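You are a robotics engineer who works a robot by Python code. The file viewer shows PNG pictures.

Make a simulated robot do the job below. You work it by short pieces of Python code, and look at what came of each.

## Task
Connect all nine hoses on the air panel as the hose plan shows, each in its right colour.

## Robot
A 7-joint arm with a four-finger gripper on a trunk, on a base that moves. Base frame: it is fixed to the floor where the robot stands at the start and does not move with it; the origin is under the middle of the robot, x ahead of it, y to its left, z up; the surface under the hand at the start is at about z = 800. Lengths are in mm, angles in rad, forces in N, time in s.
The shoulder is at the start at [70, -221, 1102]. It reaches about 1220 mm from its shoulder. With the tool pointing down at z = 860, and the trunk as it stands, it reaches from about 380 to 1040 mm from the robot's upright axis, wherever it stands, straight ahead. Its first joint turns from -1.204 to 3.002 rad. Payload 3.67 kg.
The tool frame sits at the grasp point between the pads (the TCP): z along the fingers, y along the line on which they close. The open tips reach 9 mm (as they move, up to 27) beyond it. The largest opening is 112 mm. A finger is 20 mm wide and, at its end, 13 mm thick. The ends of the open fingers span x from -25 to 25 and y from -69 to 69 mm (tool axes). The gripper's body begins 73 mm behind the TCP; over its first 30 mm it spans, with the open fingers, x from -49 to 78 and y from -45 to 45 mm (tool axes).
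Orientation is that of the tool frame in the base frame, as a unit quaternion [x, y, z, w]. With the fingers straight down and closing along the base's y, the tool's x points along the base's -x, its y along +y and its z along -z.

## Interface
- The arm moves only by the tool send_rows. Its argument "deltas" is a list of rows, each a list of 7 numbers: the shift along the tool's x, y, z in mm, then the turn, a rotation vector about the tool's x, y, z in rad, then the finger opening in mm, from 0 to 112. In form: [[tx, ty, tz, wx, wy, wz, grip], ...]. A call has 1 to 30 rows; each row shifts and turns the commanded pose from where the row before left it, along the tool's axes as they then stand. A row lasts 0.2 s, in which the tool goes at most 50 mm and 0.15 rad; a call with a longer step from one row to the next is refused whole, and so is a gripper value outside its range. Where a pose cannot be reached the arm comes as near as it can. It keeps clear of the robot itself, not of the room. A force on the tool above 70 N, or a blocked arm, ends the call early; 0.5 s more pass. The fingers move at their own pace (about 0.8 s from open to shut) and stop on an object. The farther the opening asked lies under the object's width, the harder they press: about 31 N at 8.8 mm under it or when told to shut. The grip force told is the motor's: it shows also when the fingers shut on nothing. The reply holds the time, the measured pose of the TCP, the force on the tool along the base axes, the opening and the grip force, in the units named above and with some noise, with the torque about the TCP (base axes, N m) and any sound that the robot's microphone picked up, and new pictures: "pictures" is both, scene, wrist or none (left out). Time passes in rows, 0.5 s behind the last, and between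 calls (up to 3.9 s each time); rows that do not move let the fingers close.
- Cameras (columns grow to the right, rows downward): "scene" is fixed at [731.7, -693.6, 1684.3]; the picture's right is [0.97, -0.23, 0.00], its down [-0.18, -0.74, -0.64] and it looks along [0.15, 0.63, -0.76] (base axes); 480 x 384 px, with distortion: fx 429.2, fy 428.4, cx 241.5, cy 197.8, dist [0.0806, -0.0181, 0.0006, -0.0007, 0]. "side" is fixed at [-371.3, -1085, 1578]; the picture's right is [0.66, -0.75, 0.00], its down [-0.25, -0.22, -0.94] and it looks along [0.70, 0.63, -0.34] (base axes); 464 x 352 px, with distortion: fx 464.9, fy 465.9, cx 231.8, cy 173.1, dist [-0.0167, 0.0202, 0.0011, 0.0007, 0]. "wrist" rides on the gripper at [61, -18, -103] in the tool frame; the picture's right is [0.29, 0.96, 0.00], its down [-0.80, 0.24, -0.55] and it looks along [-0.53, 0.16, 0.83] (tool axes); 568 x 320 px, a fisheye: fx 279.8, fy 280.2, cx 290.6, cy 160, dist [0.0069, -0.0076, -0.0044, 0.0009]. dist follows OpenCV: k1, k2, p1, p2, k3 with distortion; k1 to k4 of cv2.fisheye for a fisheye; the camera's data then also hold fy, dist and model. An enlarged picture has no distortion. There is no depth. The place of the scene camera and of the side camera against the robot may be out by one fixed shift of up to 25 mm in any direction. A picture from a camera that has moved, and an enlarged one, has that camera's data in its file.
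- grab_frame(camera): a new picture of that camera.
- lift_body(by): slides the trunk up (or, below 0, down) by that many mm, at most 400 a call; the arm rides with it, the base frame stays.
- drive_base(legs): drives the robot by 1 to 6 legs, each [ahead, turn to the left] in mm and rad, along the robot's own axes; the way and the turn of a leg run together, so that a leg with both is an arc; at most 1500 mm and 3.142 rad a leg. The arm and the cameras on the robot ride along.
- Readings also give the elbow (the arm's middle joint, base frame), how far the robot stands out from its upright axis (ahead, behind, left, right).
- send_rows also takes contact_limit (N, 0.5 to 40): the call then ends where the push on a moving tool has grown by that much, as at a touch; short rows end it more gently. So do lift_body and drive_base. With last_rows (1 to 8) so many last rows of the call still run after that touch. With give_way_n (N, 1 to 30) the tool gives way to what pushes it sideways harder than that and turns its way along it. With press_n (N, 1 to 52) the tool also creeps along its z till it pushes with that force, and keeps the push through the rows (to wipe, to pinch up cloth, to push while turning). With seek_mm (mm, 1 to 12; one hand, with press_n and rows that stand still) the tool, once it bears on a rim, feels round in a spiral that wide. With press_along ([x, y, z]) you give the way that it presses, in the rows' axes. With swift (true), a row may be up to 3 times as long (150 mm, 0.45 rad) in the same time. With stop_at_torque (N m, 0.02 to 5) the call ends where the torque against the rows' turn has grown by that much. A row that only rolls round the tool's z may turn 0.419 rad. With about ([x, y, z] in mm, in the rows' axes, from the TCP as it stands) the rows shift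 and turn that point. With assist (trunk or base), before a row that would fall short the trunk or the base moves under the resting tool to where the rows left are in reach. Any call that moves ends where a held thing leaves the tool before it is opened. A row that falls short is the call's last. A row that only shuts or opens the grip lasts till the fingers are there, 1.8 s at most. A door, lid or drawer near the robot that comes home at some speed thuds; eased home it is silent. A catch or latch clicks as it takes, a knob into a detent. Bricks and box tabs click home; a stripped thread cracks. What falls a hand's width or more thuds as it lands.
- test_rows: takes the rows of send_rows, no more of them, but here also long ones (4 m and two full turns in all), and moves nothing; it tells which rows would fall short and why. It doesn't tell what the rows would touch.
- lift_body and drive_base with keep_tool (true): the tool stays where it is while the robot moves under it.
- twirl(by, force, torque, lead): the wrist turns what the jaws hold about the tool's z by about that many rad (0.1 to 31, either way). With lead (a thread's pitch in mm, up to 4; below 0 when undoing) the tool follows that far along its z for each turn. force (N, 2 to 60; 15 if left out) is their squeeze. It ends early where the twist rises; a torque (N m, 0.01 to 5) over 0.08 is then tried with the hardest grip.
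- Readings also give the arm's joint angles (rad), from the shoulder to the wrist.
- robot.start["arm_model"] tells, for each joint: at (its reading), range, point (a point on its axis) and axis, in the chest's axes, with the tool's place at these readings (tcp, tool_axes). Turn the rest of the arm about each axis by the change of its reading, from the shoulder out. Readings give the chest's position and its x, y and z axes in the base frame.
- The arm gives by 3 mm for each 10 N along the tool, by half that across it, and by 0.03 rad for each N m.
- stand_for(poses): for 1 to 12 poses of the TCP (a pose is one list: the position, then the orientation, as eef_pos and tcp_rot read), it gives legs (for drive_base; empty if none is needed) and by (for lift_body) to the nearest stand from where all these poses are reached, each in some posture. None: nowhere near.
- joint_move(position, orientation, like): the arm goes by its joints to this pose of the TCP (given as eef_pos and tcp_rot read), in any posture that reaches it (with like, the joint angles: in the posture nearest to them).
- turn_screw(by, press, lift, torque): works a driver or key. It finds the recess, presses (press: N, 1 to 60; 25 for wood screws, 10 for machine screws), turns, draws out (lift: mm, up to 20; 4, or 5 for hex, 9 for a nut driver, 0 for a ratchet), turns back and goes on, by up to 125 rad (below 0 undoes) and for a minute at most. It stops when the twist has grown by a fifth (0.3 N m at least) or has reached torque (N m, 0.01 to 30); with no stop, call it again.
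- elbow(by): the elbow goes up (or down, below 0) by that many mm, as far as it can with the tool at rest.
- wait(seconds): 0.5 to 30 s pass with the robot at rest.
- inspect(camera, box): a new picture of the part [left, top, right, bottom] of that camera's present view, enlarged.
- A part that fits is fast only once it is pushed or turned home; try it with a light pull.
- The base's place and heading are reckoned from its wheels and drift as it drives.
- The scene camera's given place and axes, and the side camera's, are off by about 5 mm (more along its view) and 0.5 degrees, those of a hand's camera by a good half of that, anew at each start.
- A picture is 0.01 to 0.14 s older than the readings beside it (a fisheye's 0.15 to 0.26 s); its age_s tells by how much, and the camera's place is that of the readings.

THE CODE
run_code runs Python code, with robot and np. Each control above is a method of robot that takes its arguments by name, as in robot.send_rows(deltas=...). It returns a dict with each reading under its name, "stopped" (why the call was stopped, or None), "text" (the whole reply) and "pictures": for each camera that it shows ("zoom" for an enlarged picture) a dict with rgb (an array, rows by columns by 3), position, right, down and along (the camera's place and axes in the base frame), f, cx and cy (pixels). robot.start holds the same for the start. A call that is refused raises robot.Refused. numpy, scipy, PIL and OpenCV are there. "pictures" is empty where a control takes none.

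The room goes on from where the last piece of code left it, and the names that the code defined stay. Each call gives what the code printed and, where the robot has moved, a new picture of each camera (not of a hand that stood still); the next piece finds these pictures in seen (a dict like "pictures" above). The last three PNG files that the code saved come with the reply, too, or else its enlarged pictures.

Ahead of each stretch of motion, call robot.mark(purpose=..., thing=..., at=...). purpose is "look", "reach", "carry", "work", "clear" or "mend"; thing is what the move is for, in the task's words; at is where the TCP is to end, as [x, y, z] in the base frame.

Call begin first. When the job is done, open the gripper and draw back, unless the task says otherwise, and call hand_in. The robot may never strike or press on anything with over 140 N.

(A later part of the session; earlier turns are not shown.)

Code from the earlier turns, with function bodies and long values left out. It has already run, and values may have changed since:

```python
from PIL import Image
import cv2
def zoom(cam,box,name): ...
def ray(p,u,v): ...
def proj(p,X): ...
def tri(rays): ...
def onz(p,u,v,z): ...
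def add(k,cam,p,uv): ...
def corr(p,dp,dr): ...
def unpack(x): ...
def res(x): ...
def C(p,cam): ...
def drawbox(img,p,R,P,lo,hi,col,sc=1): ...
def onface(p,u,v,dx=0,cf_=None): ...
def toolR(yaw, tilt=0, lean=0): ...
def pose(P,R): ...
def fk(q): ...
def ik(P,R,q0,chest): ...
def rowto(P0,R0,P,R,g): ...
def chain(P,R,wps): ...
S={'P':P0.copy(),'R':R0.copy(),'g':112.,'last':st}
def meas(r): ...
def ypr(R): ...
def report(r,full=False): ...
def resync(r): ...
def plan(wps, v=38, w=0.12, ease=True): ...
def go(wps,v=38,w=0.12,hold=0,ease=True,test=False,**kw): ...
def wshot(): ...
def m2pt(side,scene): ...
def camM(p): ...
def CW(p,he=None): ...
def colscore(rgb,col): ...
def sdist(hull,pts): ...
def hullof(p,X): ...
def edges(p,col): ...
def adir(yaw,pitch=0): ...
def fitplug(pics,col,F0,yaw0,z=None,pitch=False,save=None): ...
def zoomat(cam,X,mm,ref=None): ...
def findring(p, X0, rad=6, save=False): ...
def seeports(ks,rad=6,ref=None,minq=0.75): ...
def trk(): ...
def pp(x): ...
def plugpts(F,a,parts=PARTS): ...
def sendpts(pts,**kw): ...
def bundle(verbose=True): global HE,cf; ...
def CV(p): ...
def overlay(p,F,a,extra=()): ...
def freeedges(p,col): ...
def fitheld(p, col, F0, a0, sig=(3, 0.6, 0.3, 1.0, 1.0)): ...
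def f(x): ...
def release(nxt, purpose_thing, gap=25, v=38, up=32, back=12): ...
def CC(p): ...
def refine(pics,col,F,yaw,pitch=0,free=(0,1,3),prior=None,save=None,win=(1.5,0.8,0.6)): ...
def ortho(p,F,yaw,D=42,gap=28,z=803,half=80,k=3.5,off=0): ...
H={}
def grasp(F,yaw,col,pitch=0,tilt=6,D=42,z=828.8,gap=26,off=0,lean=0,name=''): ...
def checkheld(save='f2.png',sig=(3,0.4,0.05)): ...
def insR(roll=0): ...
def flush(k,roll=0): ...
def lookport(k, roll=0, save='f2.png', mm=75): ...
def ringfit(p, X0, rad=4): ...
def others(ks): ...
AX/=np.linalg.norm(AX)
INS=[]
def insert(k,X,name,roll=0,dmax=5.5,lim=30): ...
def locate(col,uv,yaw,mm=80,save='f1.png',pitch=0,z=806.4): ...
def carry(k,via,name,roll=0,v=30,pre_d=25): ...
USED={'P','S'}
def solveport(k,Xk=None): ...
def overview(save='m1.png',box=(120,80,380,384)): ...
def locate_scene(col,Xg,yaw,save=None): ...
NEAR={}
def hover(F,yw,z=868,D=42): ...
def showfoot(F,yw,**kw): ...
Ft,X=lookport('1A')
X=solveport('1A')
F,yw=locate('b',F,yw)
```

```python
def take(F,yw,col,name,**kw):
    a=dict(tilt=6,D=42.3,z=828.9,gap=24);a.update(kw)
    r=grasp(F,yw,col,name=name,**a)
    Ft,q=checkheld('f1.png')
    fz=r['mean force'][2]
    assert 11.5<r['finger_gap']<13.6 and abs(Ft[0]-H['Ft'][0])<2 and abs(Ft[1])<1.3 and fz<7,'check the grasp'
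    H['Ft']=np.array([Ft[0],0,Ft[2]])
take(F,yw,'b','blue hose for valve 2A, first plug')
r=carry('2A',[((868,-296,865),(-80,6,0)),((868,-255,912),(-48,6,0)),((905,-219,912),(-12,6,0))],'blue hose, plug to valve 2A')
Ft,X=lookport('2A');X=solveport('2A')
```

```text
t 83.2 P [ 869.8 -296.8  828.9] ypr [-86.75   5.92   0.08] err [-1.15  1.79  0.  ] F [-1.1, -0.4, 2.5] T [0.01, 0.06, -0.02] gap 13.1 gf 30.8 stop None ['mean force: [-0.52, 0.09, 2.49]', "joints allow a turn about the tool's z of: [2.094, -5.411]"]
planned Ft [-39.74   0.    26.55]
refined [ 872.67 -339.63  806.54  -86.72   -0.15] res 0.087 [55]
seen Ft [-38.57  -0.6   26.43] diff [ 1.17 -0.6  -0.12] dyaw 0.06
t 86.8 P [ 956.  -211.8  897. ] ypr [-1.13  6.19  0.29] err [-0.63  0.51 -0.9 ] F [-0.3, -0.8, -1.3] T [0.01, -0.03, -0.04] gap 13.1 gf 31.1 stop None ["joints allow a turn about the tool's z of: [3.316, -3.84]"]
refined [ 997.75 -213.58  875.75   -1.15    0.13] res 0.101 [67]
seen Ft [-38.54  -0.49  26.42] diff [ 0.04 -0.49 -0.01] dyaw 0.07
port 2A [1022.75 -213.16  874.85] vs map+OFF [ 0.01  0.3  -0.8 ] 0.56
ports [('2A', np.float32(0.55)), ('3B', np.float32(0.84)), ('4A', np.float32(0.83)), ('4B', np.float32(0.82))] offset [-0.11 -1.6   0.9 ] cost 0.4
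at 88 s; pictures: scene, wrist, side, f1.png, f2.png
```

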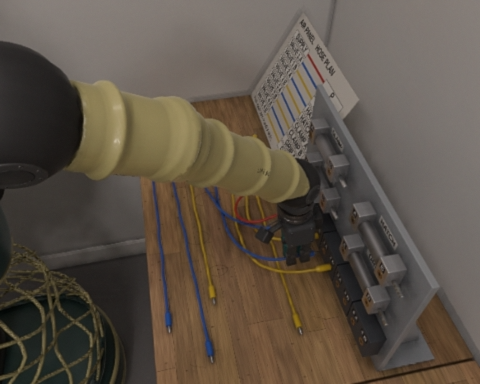

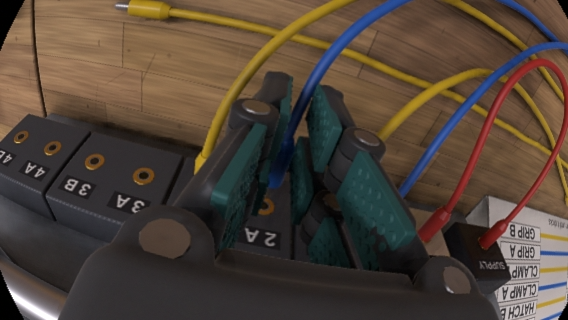

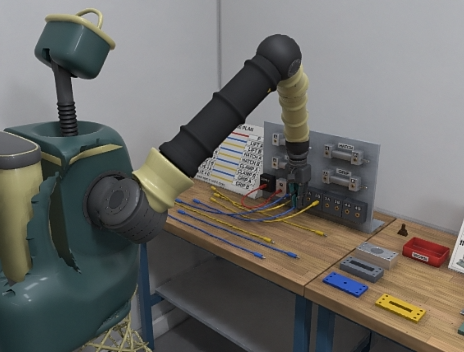

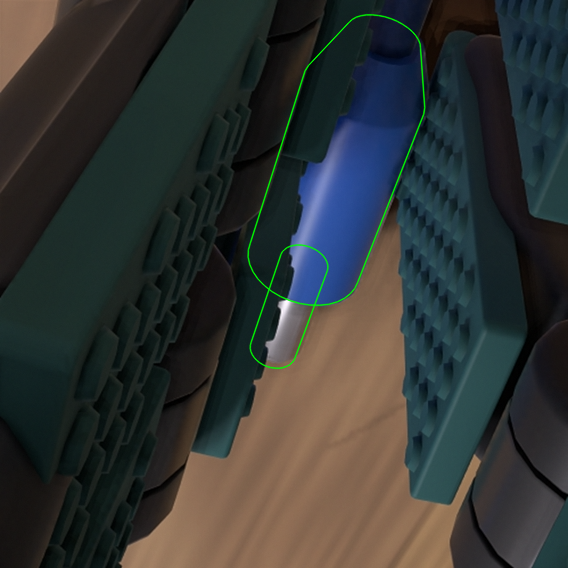

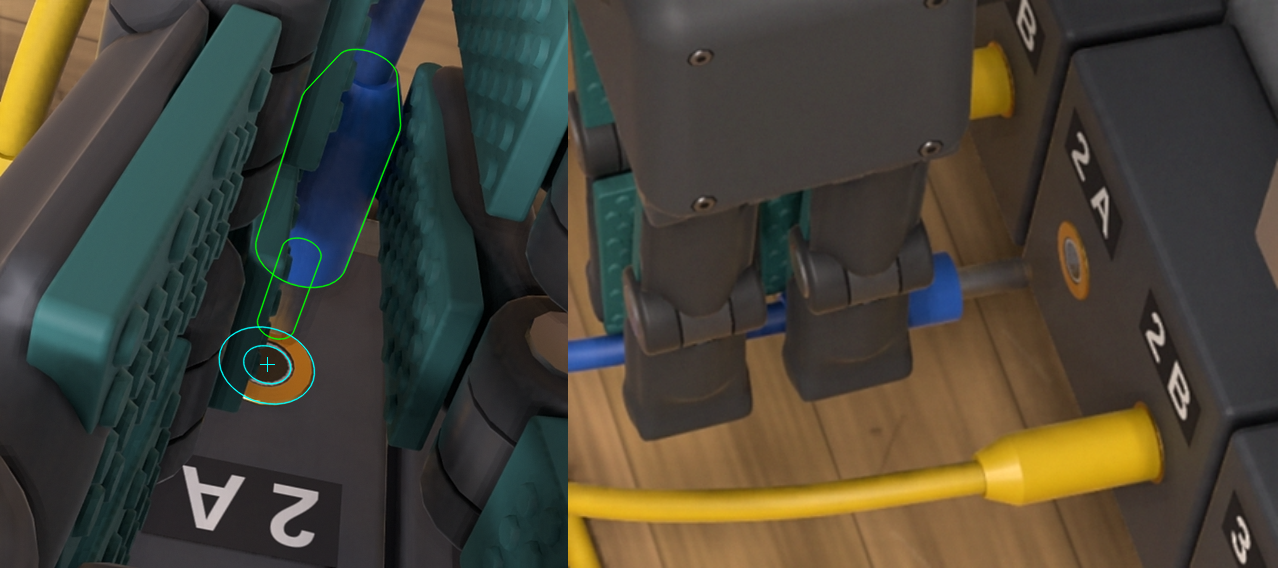

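```python
r=insert('2A',X+[0.1,0,-0.2],'blue hose, push stem into valve 2A');USED.add('2A')
overview()
```

```text
t 91.5 P [ 980.1 -212.1  897. ] ypr [-1.48  6.19  0.19] err [ 1.58  0.4  -0.5 ] F [2.7, -0.3, -0.8] T [0.03, -0.01, -0.08] gap 12.7 gf 30.9 stop None ['mean force: [2.74, -0.76, -0.22]', "joints allow a turn about the tool's z of: [3.316, -3.84]", 'heard: snap']
at 92 s; pictures: scene, wrist, side, f2.png, m1.png
```

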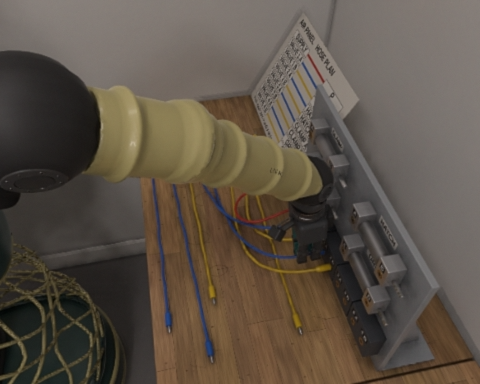

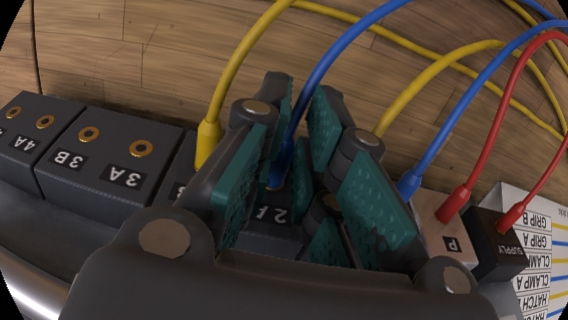

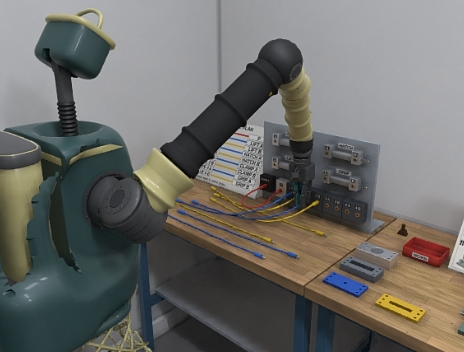

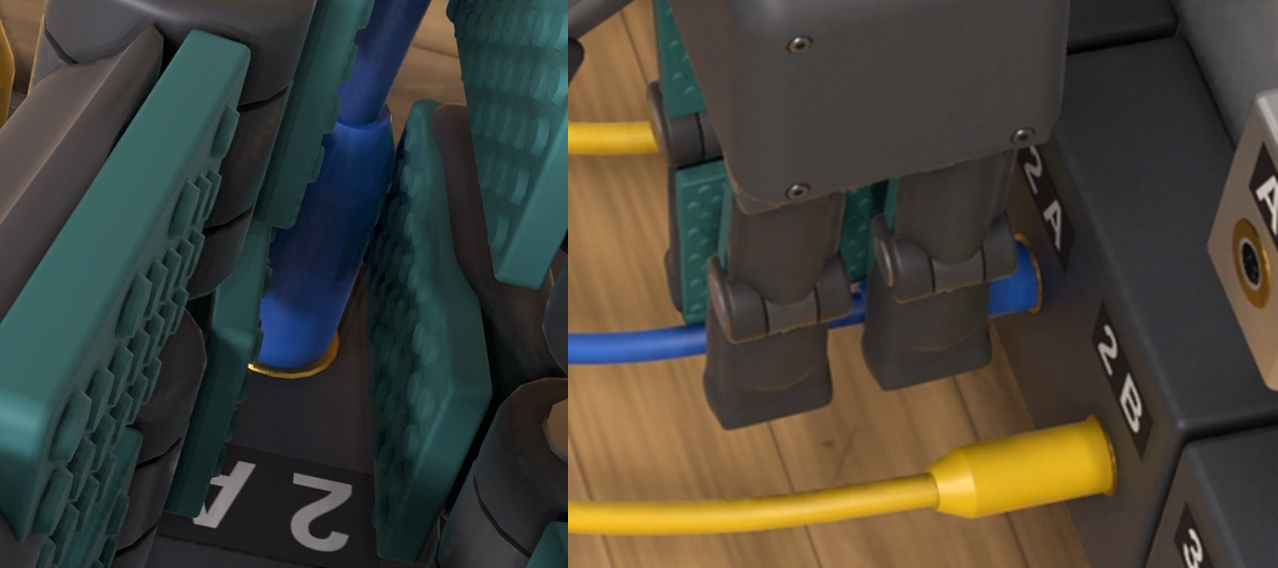

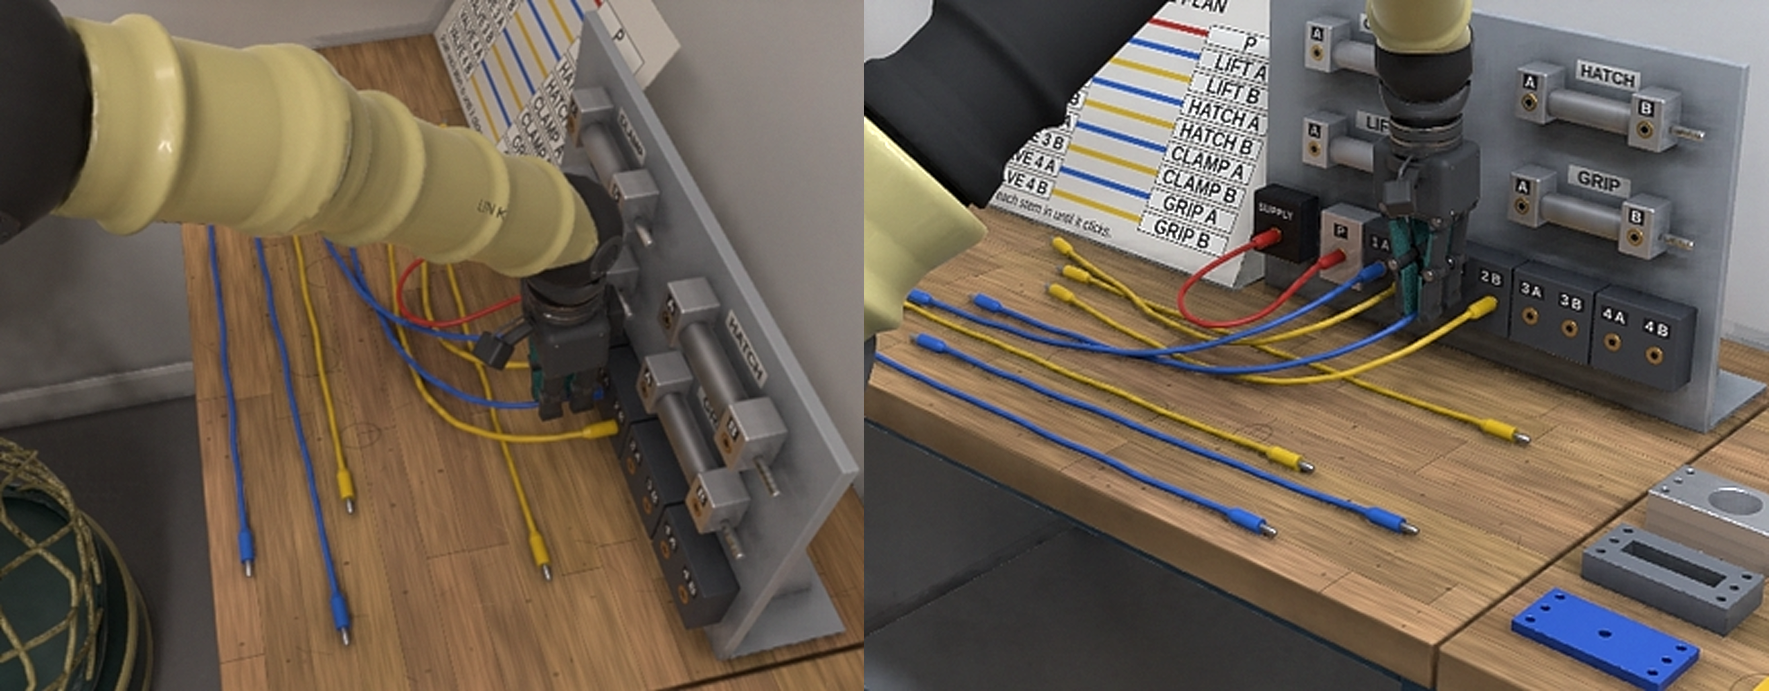

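```python
import inspect as _i
def insert(k,X,name,roll=0,dmax=5.0,lim=30):
    R=insR(roll);Pf=X-R@H['Ft'];d0=(S['P']-Pf)@AX;lat=S['P']-Pf-AX*d0
    robot.mark(purpose='work',thing=name,at=Pf.tolist())
    ds=[d0+3,d0+7,-14,-11,-8,-5,-2.5,0,2,4,dmax,dmax,1.5,-3.3,-3.3,-3.3]
    pts=[(Pf+AX*d+lat*w,R,0) for d,w in zip(ds,[.45,.1]+[0]*30)]
    r=sendpts(pts,contact_limit=lim);H['Pf']=Pf
    INS.append((k,X.copy(),Pf,r.get('mean force'),r['eef_pos']))
    p=wshot();zz=zoomat('wrist',X-AX*10,60,p);zs=zoomat('scene',X-AX*20,85);ims=np.clip(zs['rgb']*1.6,0,255).astype(np.uint8);im=zz['rgb']
    Image.fromarray(np.hstack([im,cv2.resize(ims,(int(ims.shape[1]*im.shape[0]/ims.shape[0]),im.shape[0]))])).save('f2.png')
    if 'snap' in r['text']: USED.add(k)
    return r
OFF=np.array([0.1,-1.6,0.9])
F,yw=locate_scene('y',NEAR[6][0],NEAR[6][1]);F=F+[0,-1,0]
r=release([((945,-255,935),(-45,6,0),24),(hover(F,yw,905)+[2,-3,0],(yw+5,6,0),24),(hover(F,yw,870),(yw,6,0),24)],'blue hose at 2A, on to a yellow plug',v=34,gap=24)
F,yw=locate('y',F,yw);showfoot(F,yw,gap=24)
```

```text
scene plug [ 931.24 -338.89  806.4 ] -90.6 0.24 311
t 95.9 P [ 930.5 -296.3  868.3] ypr [-90.98   6.    -0.11] err [-1.21  1.59 -1.7 ] F [-1.5, 0.4, -0.2] T [-0.01, -0.02, 0.02] gap 23.6 gf 0.1 stop None ["joints allow a turn about the tool's z of: [1.92, -5.411]"]
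refined [ 928.94 -338.55  807.4   -91.32    0.  ] res 0.139 [128]
at 96 s; pictures: scene, wrist, side, f1.png, m1.png
```

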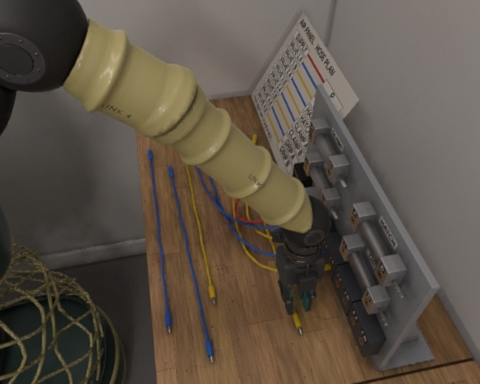

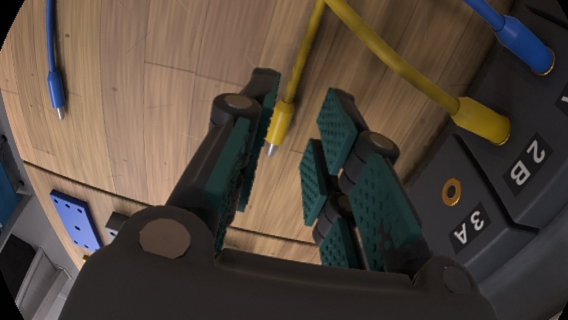

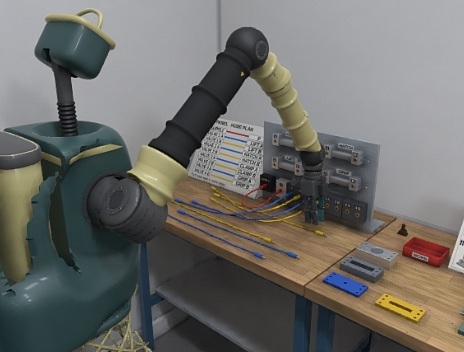

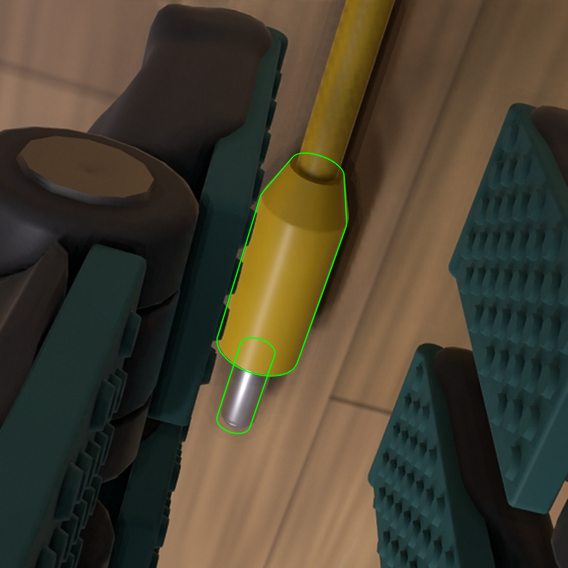

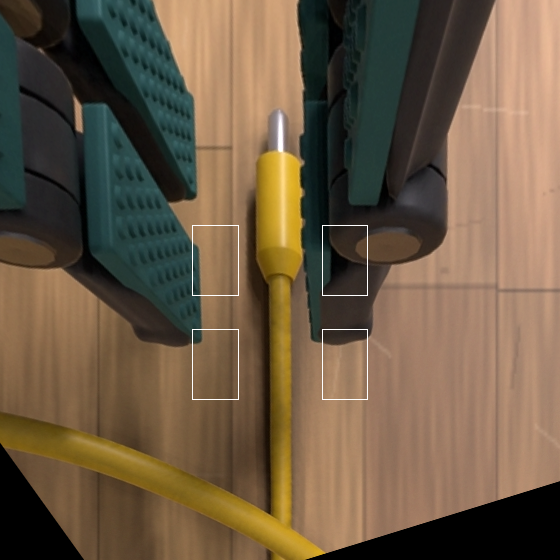

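```python
take(F,yw,'y','yellow hose for valve 3B, first plug',D=42.6)
r=carry('3B',[((922,-312,850),(-84,6,0)),((915,-332,886),(-42,6,0))],'yellow hose, plug to valve 3B')
Ft,X=lookport('3B');X=solveport('3B')
```

```text
t 98.6 P [ 929.8 -297.   828.5] ypr [-91.46   5.92  -0.01] err [-0.12 -1.03 -0.4 ] F [-0.1, 0.2, 2.6] T [-0.04, 0.0, 0.01] gap 12.9 gf 30.7 stop None ['mean force: [-0.46, 0.64, 2.59]', "joints allow a turn about the tool's z of: [1.92, -5.411]"]
planned Ft [-40.04   0.    26.61]
refined [ 928.54 -339.14  806.57  -91.43   -0.07] res 0.031 [60]
seen Ft [-40.66  -0.3   26.67] diff [-0.62 -0.3   0.06] dyaw 0.01
t 102.5 P [ 950.  -334.1  897.7] ypr [-1.37  6.07  0.19] err [-1.95  0.06  0.  ] F [0.0, -0.1, -0.6] T [0.0, -0.01, -0.03] gap 13.2 gf 30.2 stop None ["joints allow a turn about the tool's z of: [3.84, -3.665]"]
refined [ 995.23 -335.73  875.42   -2.04   -0.01] res 0.068 [47]
seen Ft [-40.74  -0.62  26.68] diff [-0.08 -0.62  0.01] dyaw -0.71
port 3B [1020.16 -335.44  875.22] vs map+OFF [-0.  -0.1 -0.2] 0.55
ports [('3B', np.float32(0.54)), ('4B', np.float32(0.84))] offset [-0.1  -1.72  0.83] cost 0.2
at 102 s; pictures: scene, wrist, side, f1.png, f2.png
```

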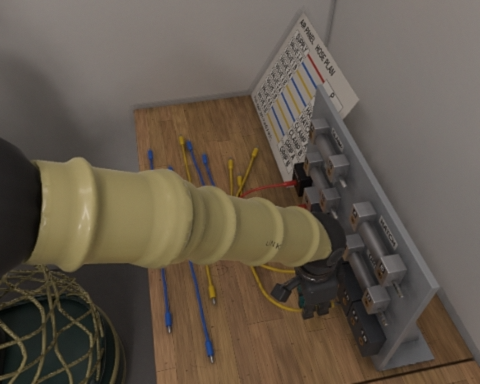

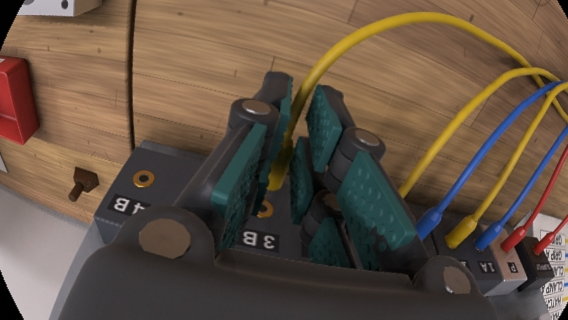

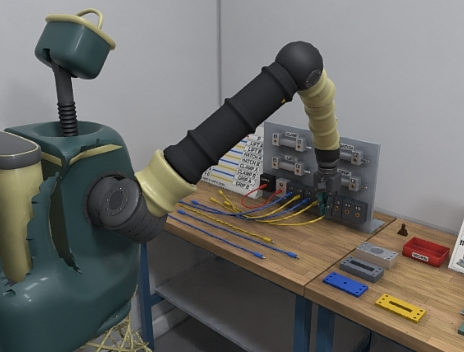

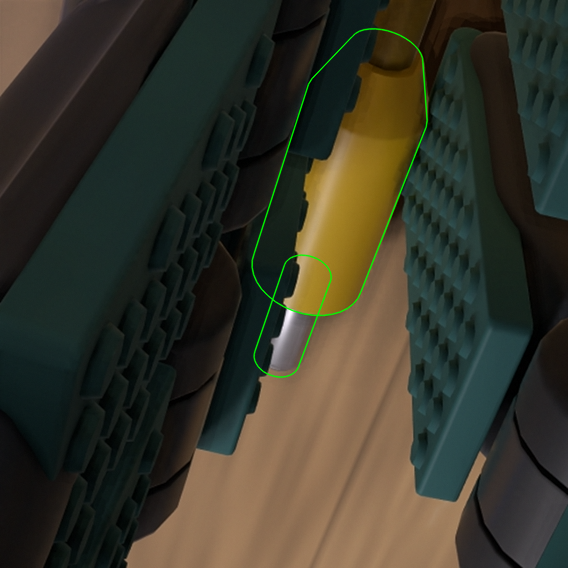

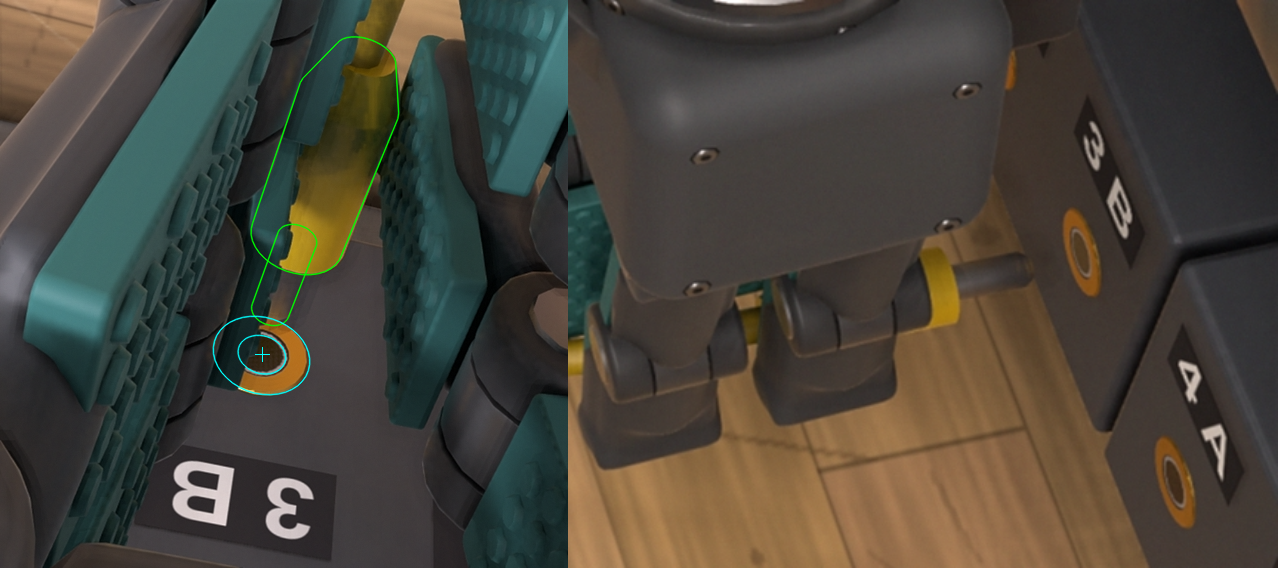

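```python
r=insert('3B',X+[0,0.1,-0.1],'yellow hose, push stem into valve 3B')
overview()
```

```text
t 105.8 P [ 976.  -333.5  895.8] ypr [-1.26  6.19  0.07] err [ 2.55  1.05 -1.72] F [3.8, 0.6, 0.8] T [0.08, -0.1, 0.0] gap 12.9 gf 31.0 stop None ['mean force: [5.67, -0.18, 0.24]', "joints allow a turn about the tool's z of: [3.84, -3.665]", 'heard: snap']
at 106 s; pictures: scene, wrist, side, f2.png, m1.png
```

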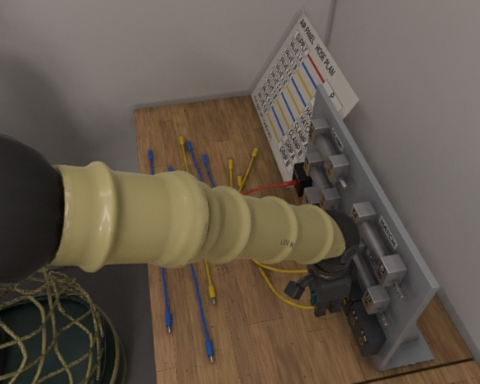

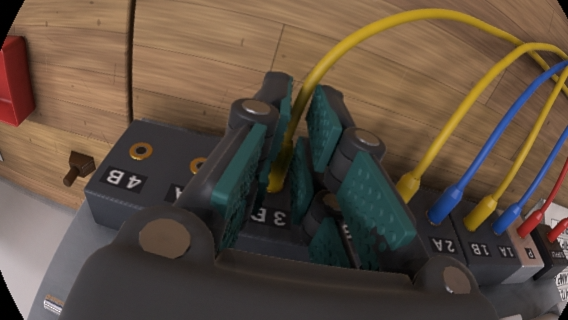

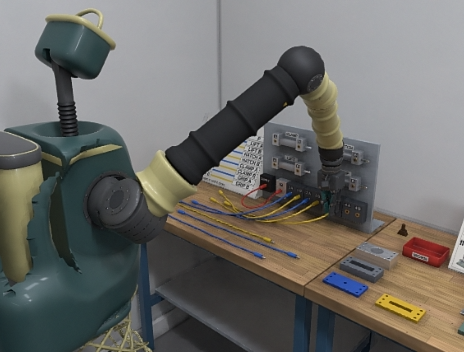

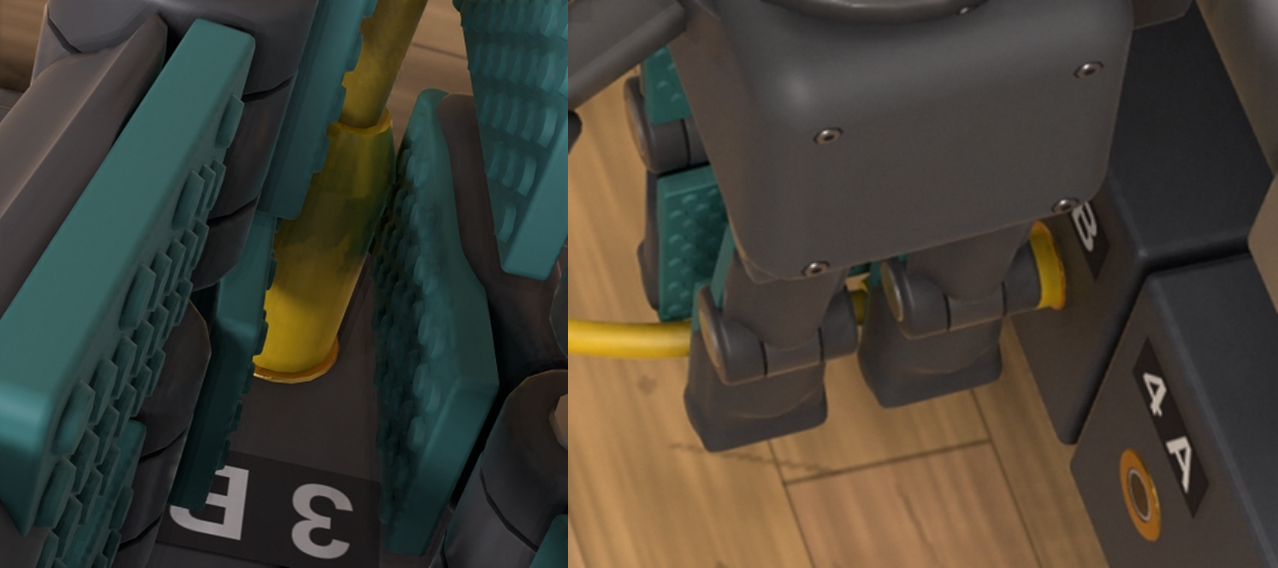

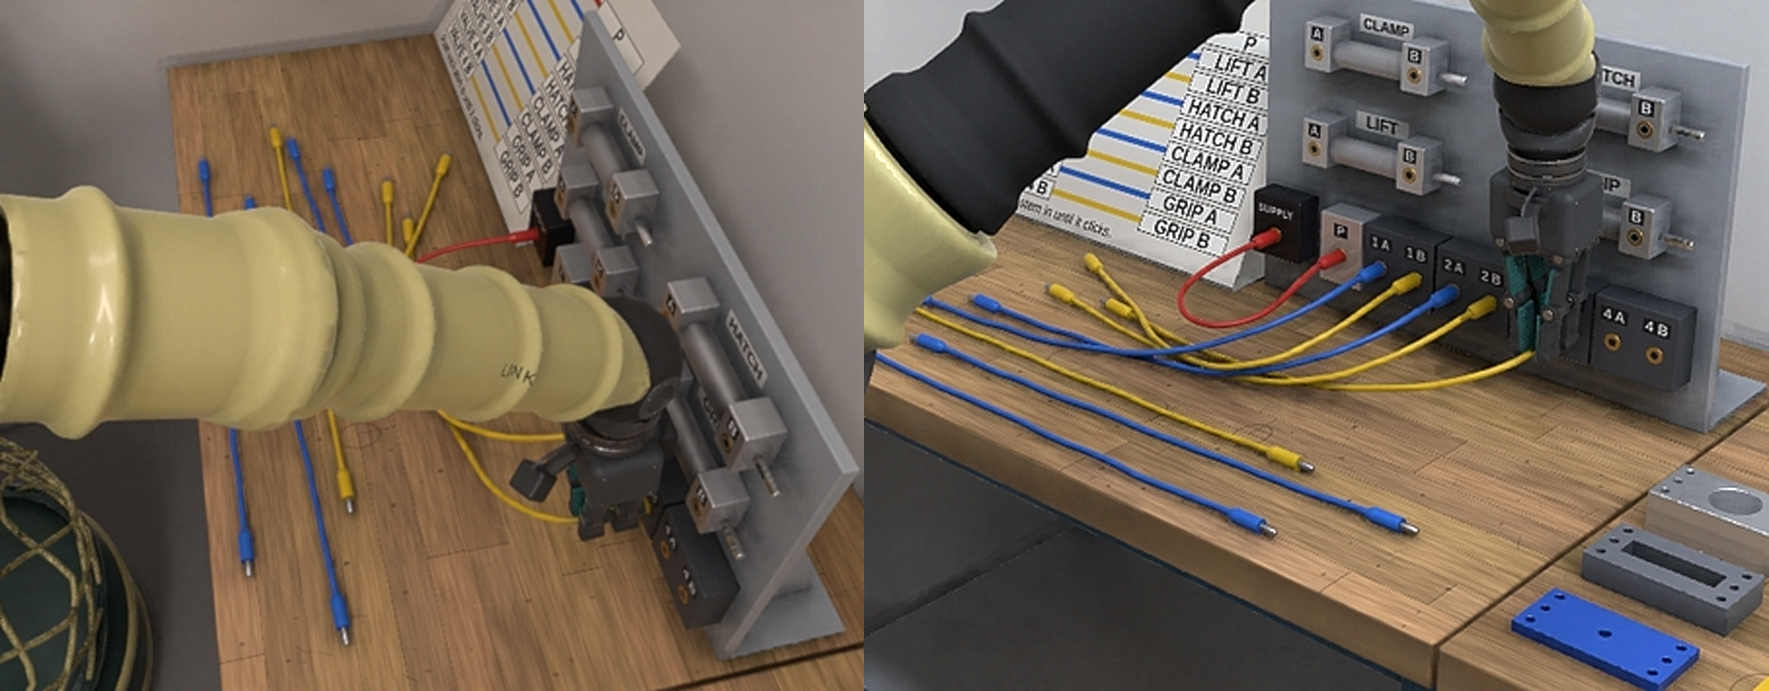

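```python
F,yw=locate_scene('y',NEAR[2][0],NEAR[2][1]);F=F+[0,-1,0]
r=release([((875,-265,930),(-40,6,0),24),(hover(F,yw,898)+[12,-8,0],(yw+6,6,0),24),(hover(F,yw,870),(yw,6,0),24)],'yellow hose at 3B, on to the last yellow plug',v=38,gap=24)
F,yw=locate('y',F,yw);showfoot(F,yw,gap=24)
```

```text
scene plug [ 768.56 -232.56  806.4 ] -90.3 0.15 272
t 110.1 P [ 768.9 -190.5  868.2] ypr [-90.15   6.16   0.17] err [ 0.14  1.06 -1.8 ] F [1.0, 0.3, 0.7] T [-0.01, -0.01, -0.02] gap 23.9 gf 0.0 stop None ["joints allow a turn about the tool's z of: [0.698, -5.76]"]
refined [ 768.25 -231.57  807.4   -90.39    0.  ] res 0.083 [172]
at 110 s; pictures: scene, wrist, side, f1.png, m1.png
```

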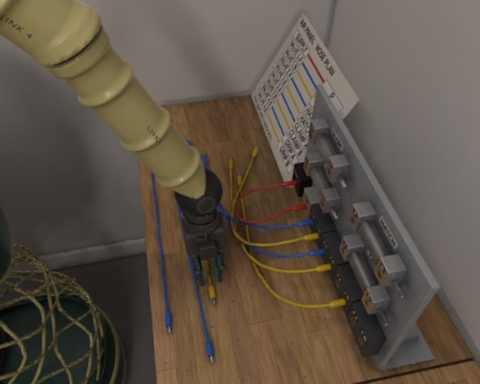

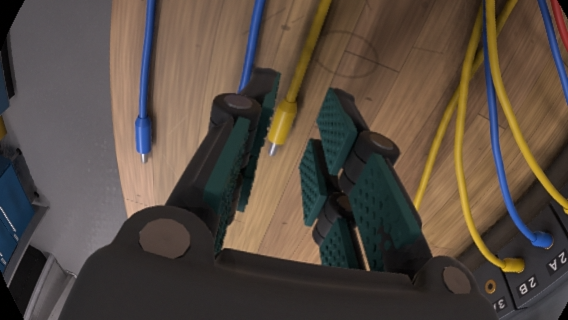

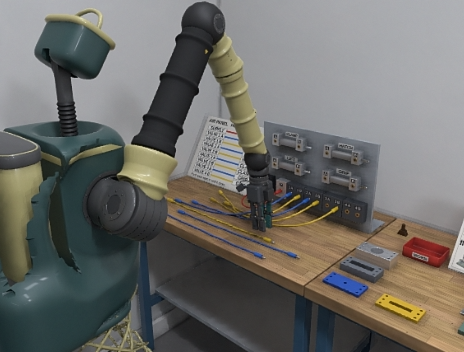

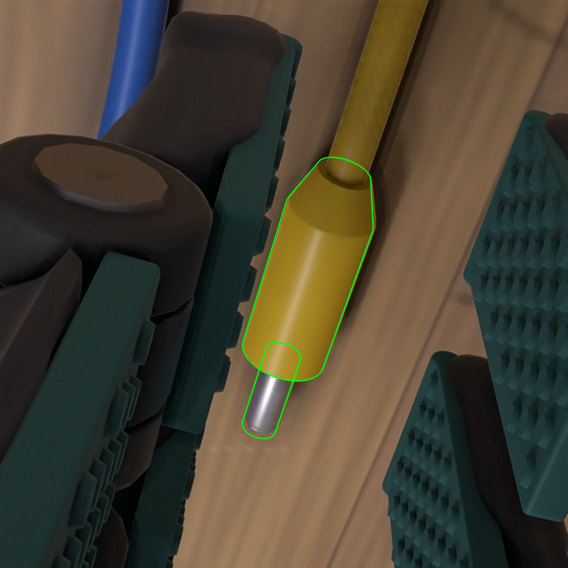

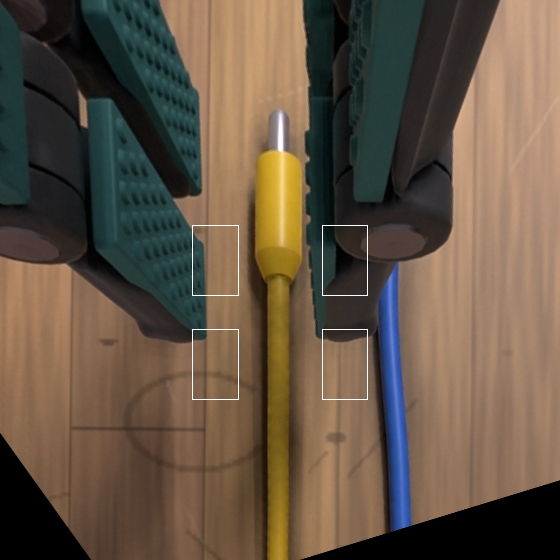

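```python
take(F,yw,'y','yellow hose for valve 4B, first plug',D=42.3,gap=23,off=1)
r=carry('4B',[((772,-235,860),(-88,6,0)),((795,-345,888),(-62,6,0)),((868,-408,897),(-22,6,0))],'yellow hose, plug to valve 4B',v=34)
Ft,X=lookport('4B');X=solveport('4B')
```

```text
t 112.9 P [ 769.1 -188.3  828.9] ypr [-90.81   6.     0.04] err [-0.44  0.98  0.  ] F [-1.5, -0.1, 2.9] T [-0.03, 0.08, 0.01] gap 12.7 gf 30.8 stop None ['mean force: [-0.98, 0.35, 2.67]', "joints allow a turn about the tool's z of: [0.873, -5.76]"]
planned Ft [-39.74   0.    26.6 ]
refined [ 768.29 -231.98  806.64  -91.27    0.05] res 0.048 [65]
seen Ft [-40.13  -0.71  26.64] diff [-0.39 -0.71  0.04] dyaw -0.52
t 117.0 P [ 949.5 -415.2  897.4] ypr [-1.26  6.19  0.07] err [-1.58  1.15 -0.3 ] F [0.2, 0.9, -1.2] T [0.0, 0.03, -0.03] gap 13.3 gf 30.9 stop None ["joints allow a turn about the tool's z of: [4.014, -3.491]"]
refined [ 993.97 -418.14  875.57   -2.21    0.22] res 0.074 [53]
seen Ft [-40.26  -0.87  26.66] diff [-0.13 -0.87  0.01] dyaw -0.95
port 4B [1018.77 -417.32  875.3 ] vs map+OFF [ 0.   0.2 -0.1] 0.57
ports [('4B', np.float32(0.56))] offset [ 0.04 -1.41  0.85] cost 0.0
at 117 s; pictures: scene, wrist, side, f1.png, f2.png
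```

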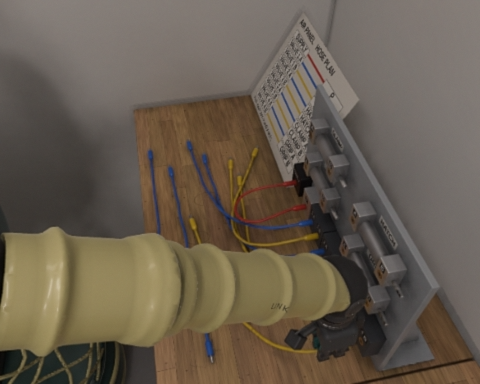

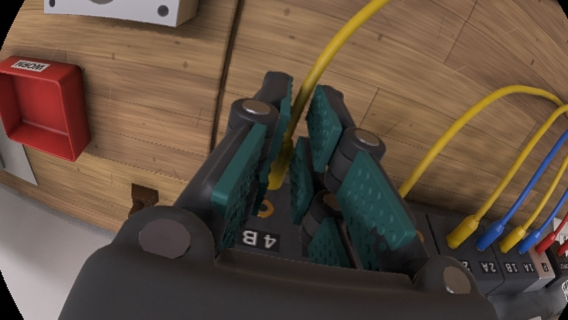

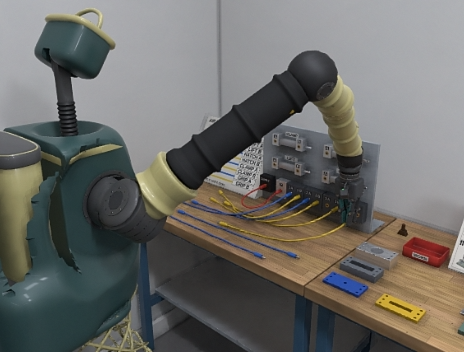

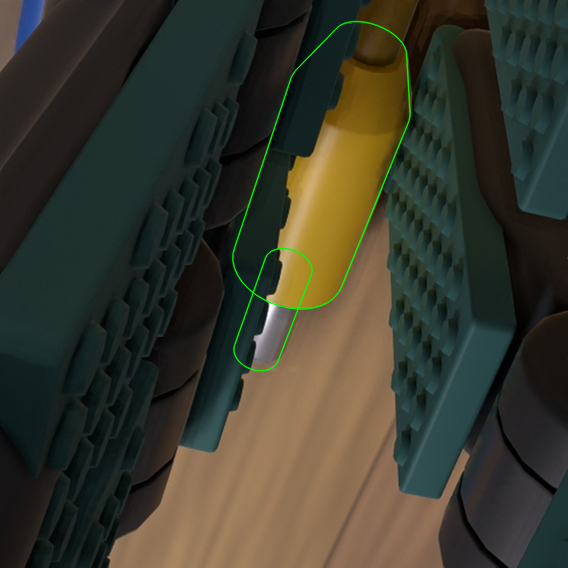

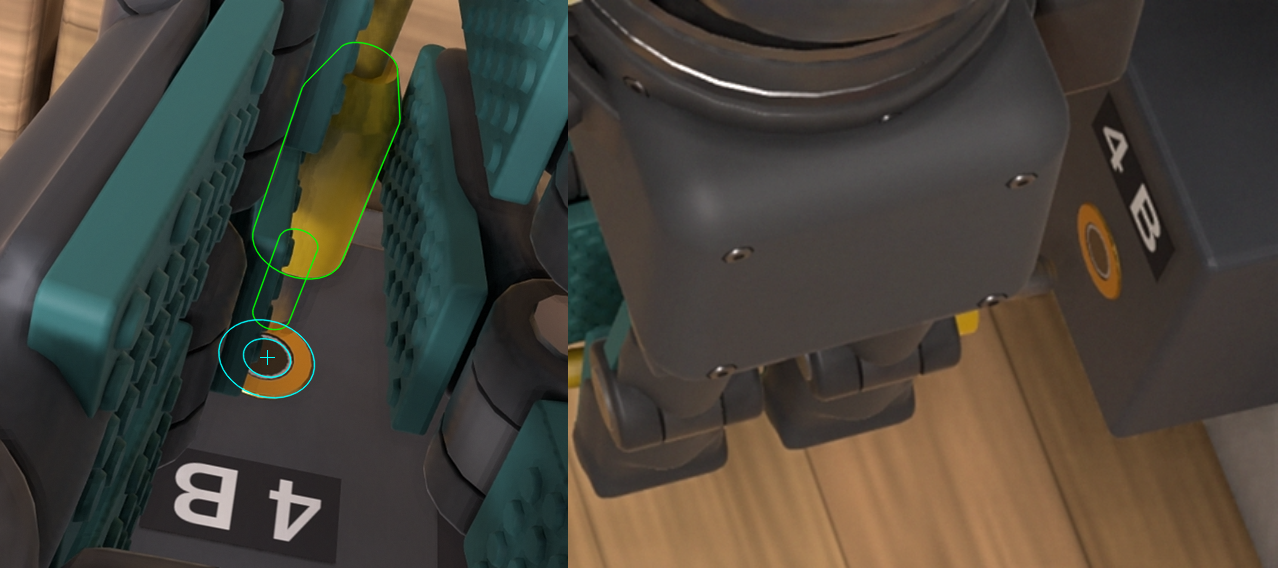

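```python
r=insert('4B',X+[0,0.4,-0.1],'yellow hose, push stem into valve 4B')
overview()
```

```text
t 120.4 P [ 973.4 -416.3  896.3] ypr [-1.38  6.42 -0.04] err [ 0.67 -0.17 -1.25] F [3.2, -2.9, 0.7] T [0.0, -0.12, -0.12] gap 12.8 gf 31.3 stop None ['mean force: [3.3, -2.29, 0.96]', "joints allow a turn about the tool's z of: [4.014, -3.491]", 'heard: snap']
at 120 s; pictures: scene, wrist, side, f2.png, m1.png
```

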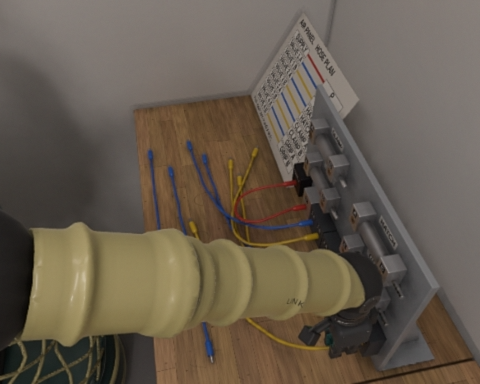

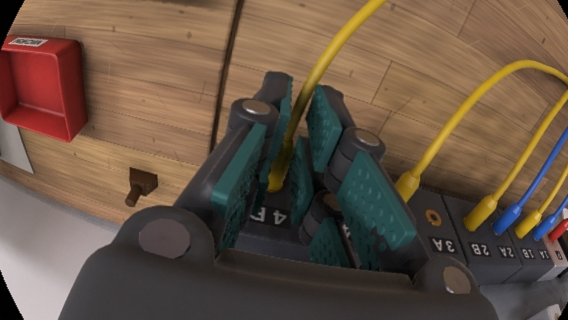

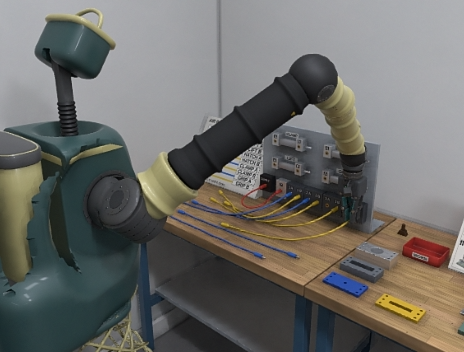

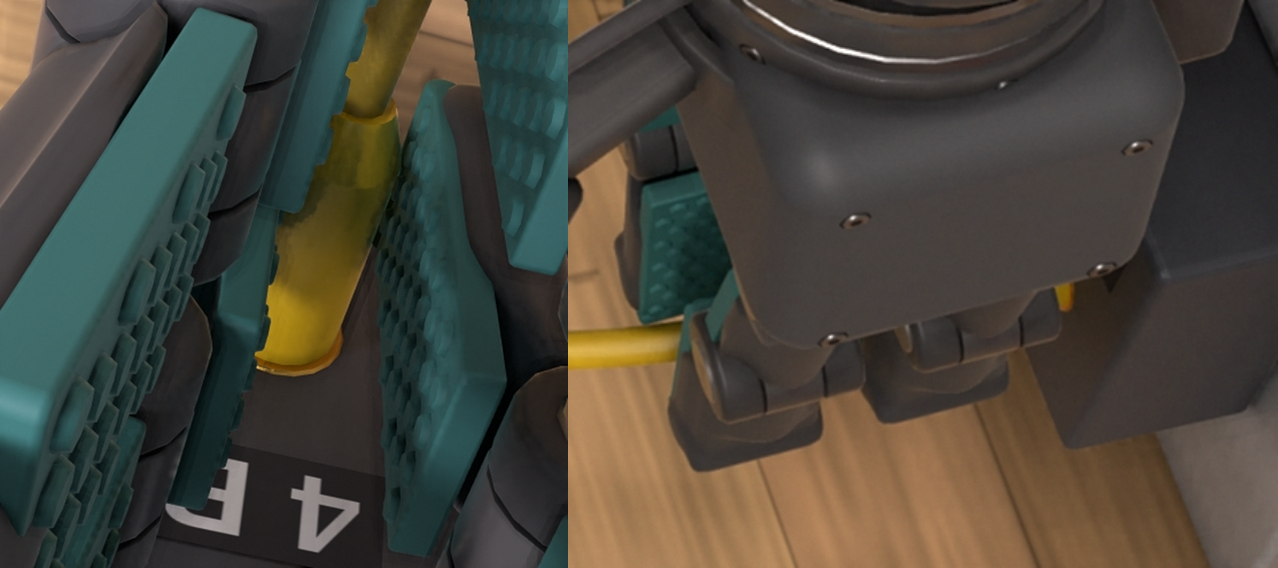

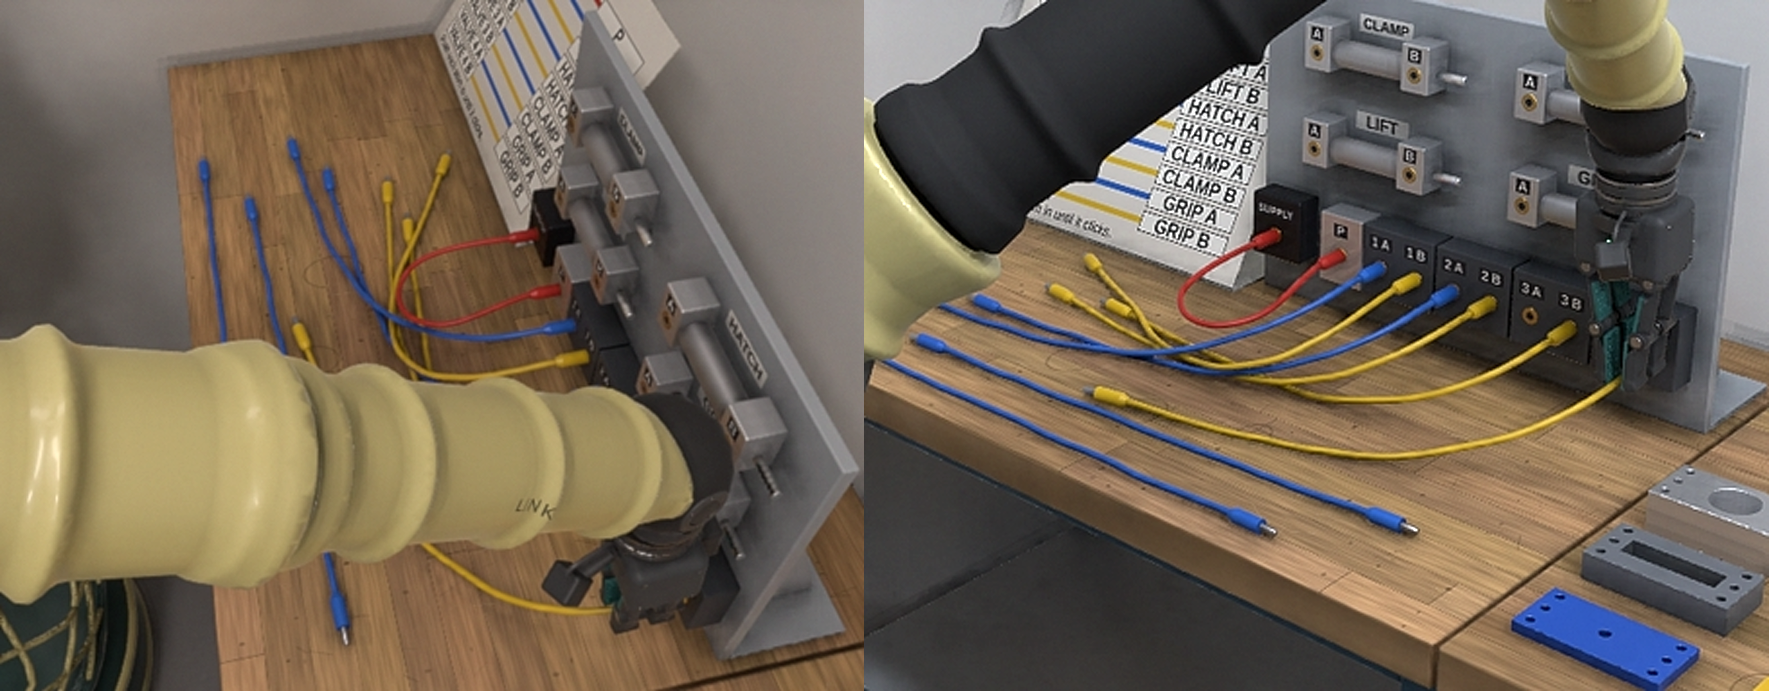

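```python
def scene_px(u,v,z=806.4): return onz(C(seen['scene'],'scene'),u,v,z)
X=scene_px(193,226);print(X)
F,yw=locate_scene('y',X+adir(100)*12,100,save='f3.png');F=F+[0,-1,0]
r=release([((880,-300,935),(25,6,0),24),(hover(F,yw,900)+[14,-25,0],(yw-10,6,0),24),(hover(F,yw,870),(yw,6,0),24)],'yellow hose at 4B, on to its other plug',v=40,gap=24)
F,yw=locate('y',F,yw);showfoot(F,yw,gap=24)
```

```text
[755.86 -27.48 806.4 ]
scene plug [753.19 -17.45 806.4 ] 98.8 0.14 240
t 125.2 P [758.7 -58.5 869. ] ypr [98.69  6.02  0.03] err [-0.89  1.46 -1.  ] F [-0.5, -0.8, 0.6] T [0.01, -0.03, 0.03] gap 23.8 gf 0.0 stop None ["joints allow a turn about the tool's z of: [4.189, -2.618]"]
refined [755.72 -18.21 807.4   98.48   0.  ] res 0.077 [118]
at 125 s; pictures: scene, wrist, side, f3.png, f1.png, m1.png
```

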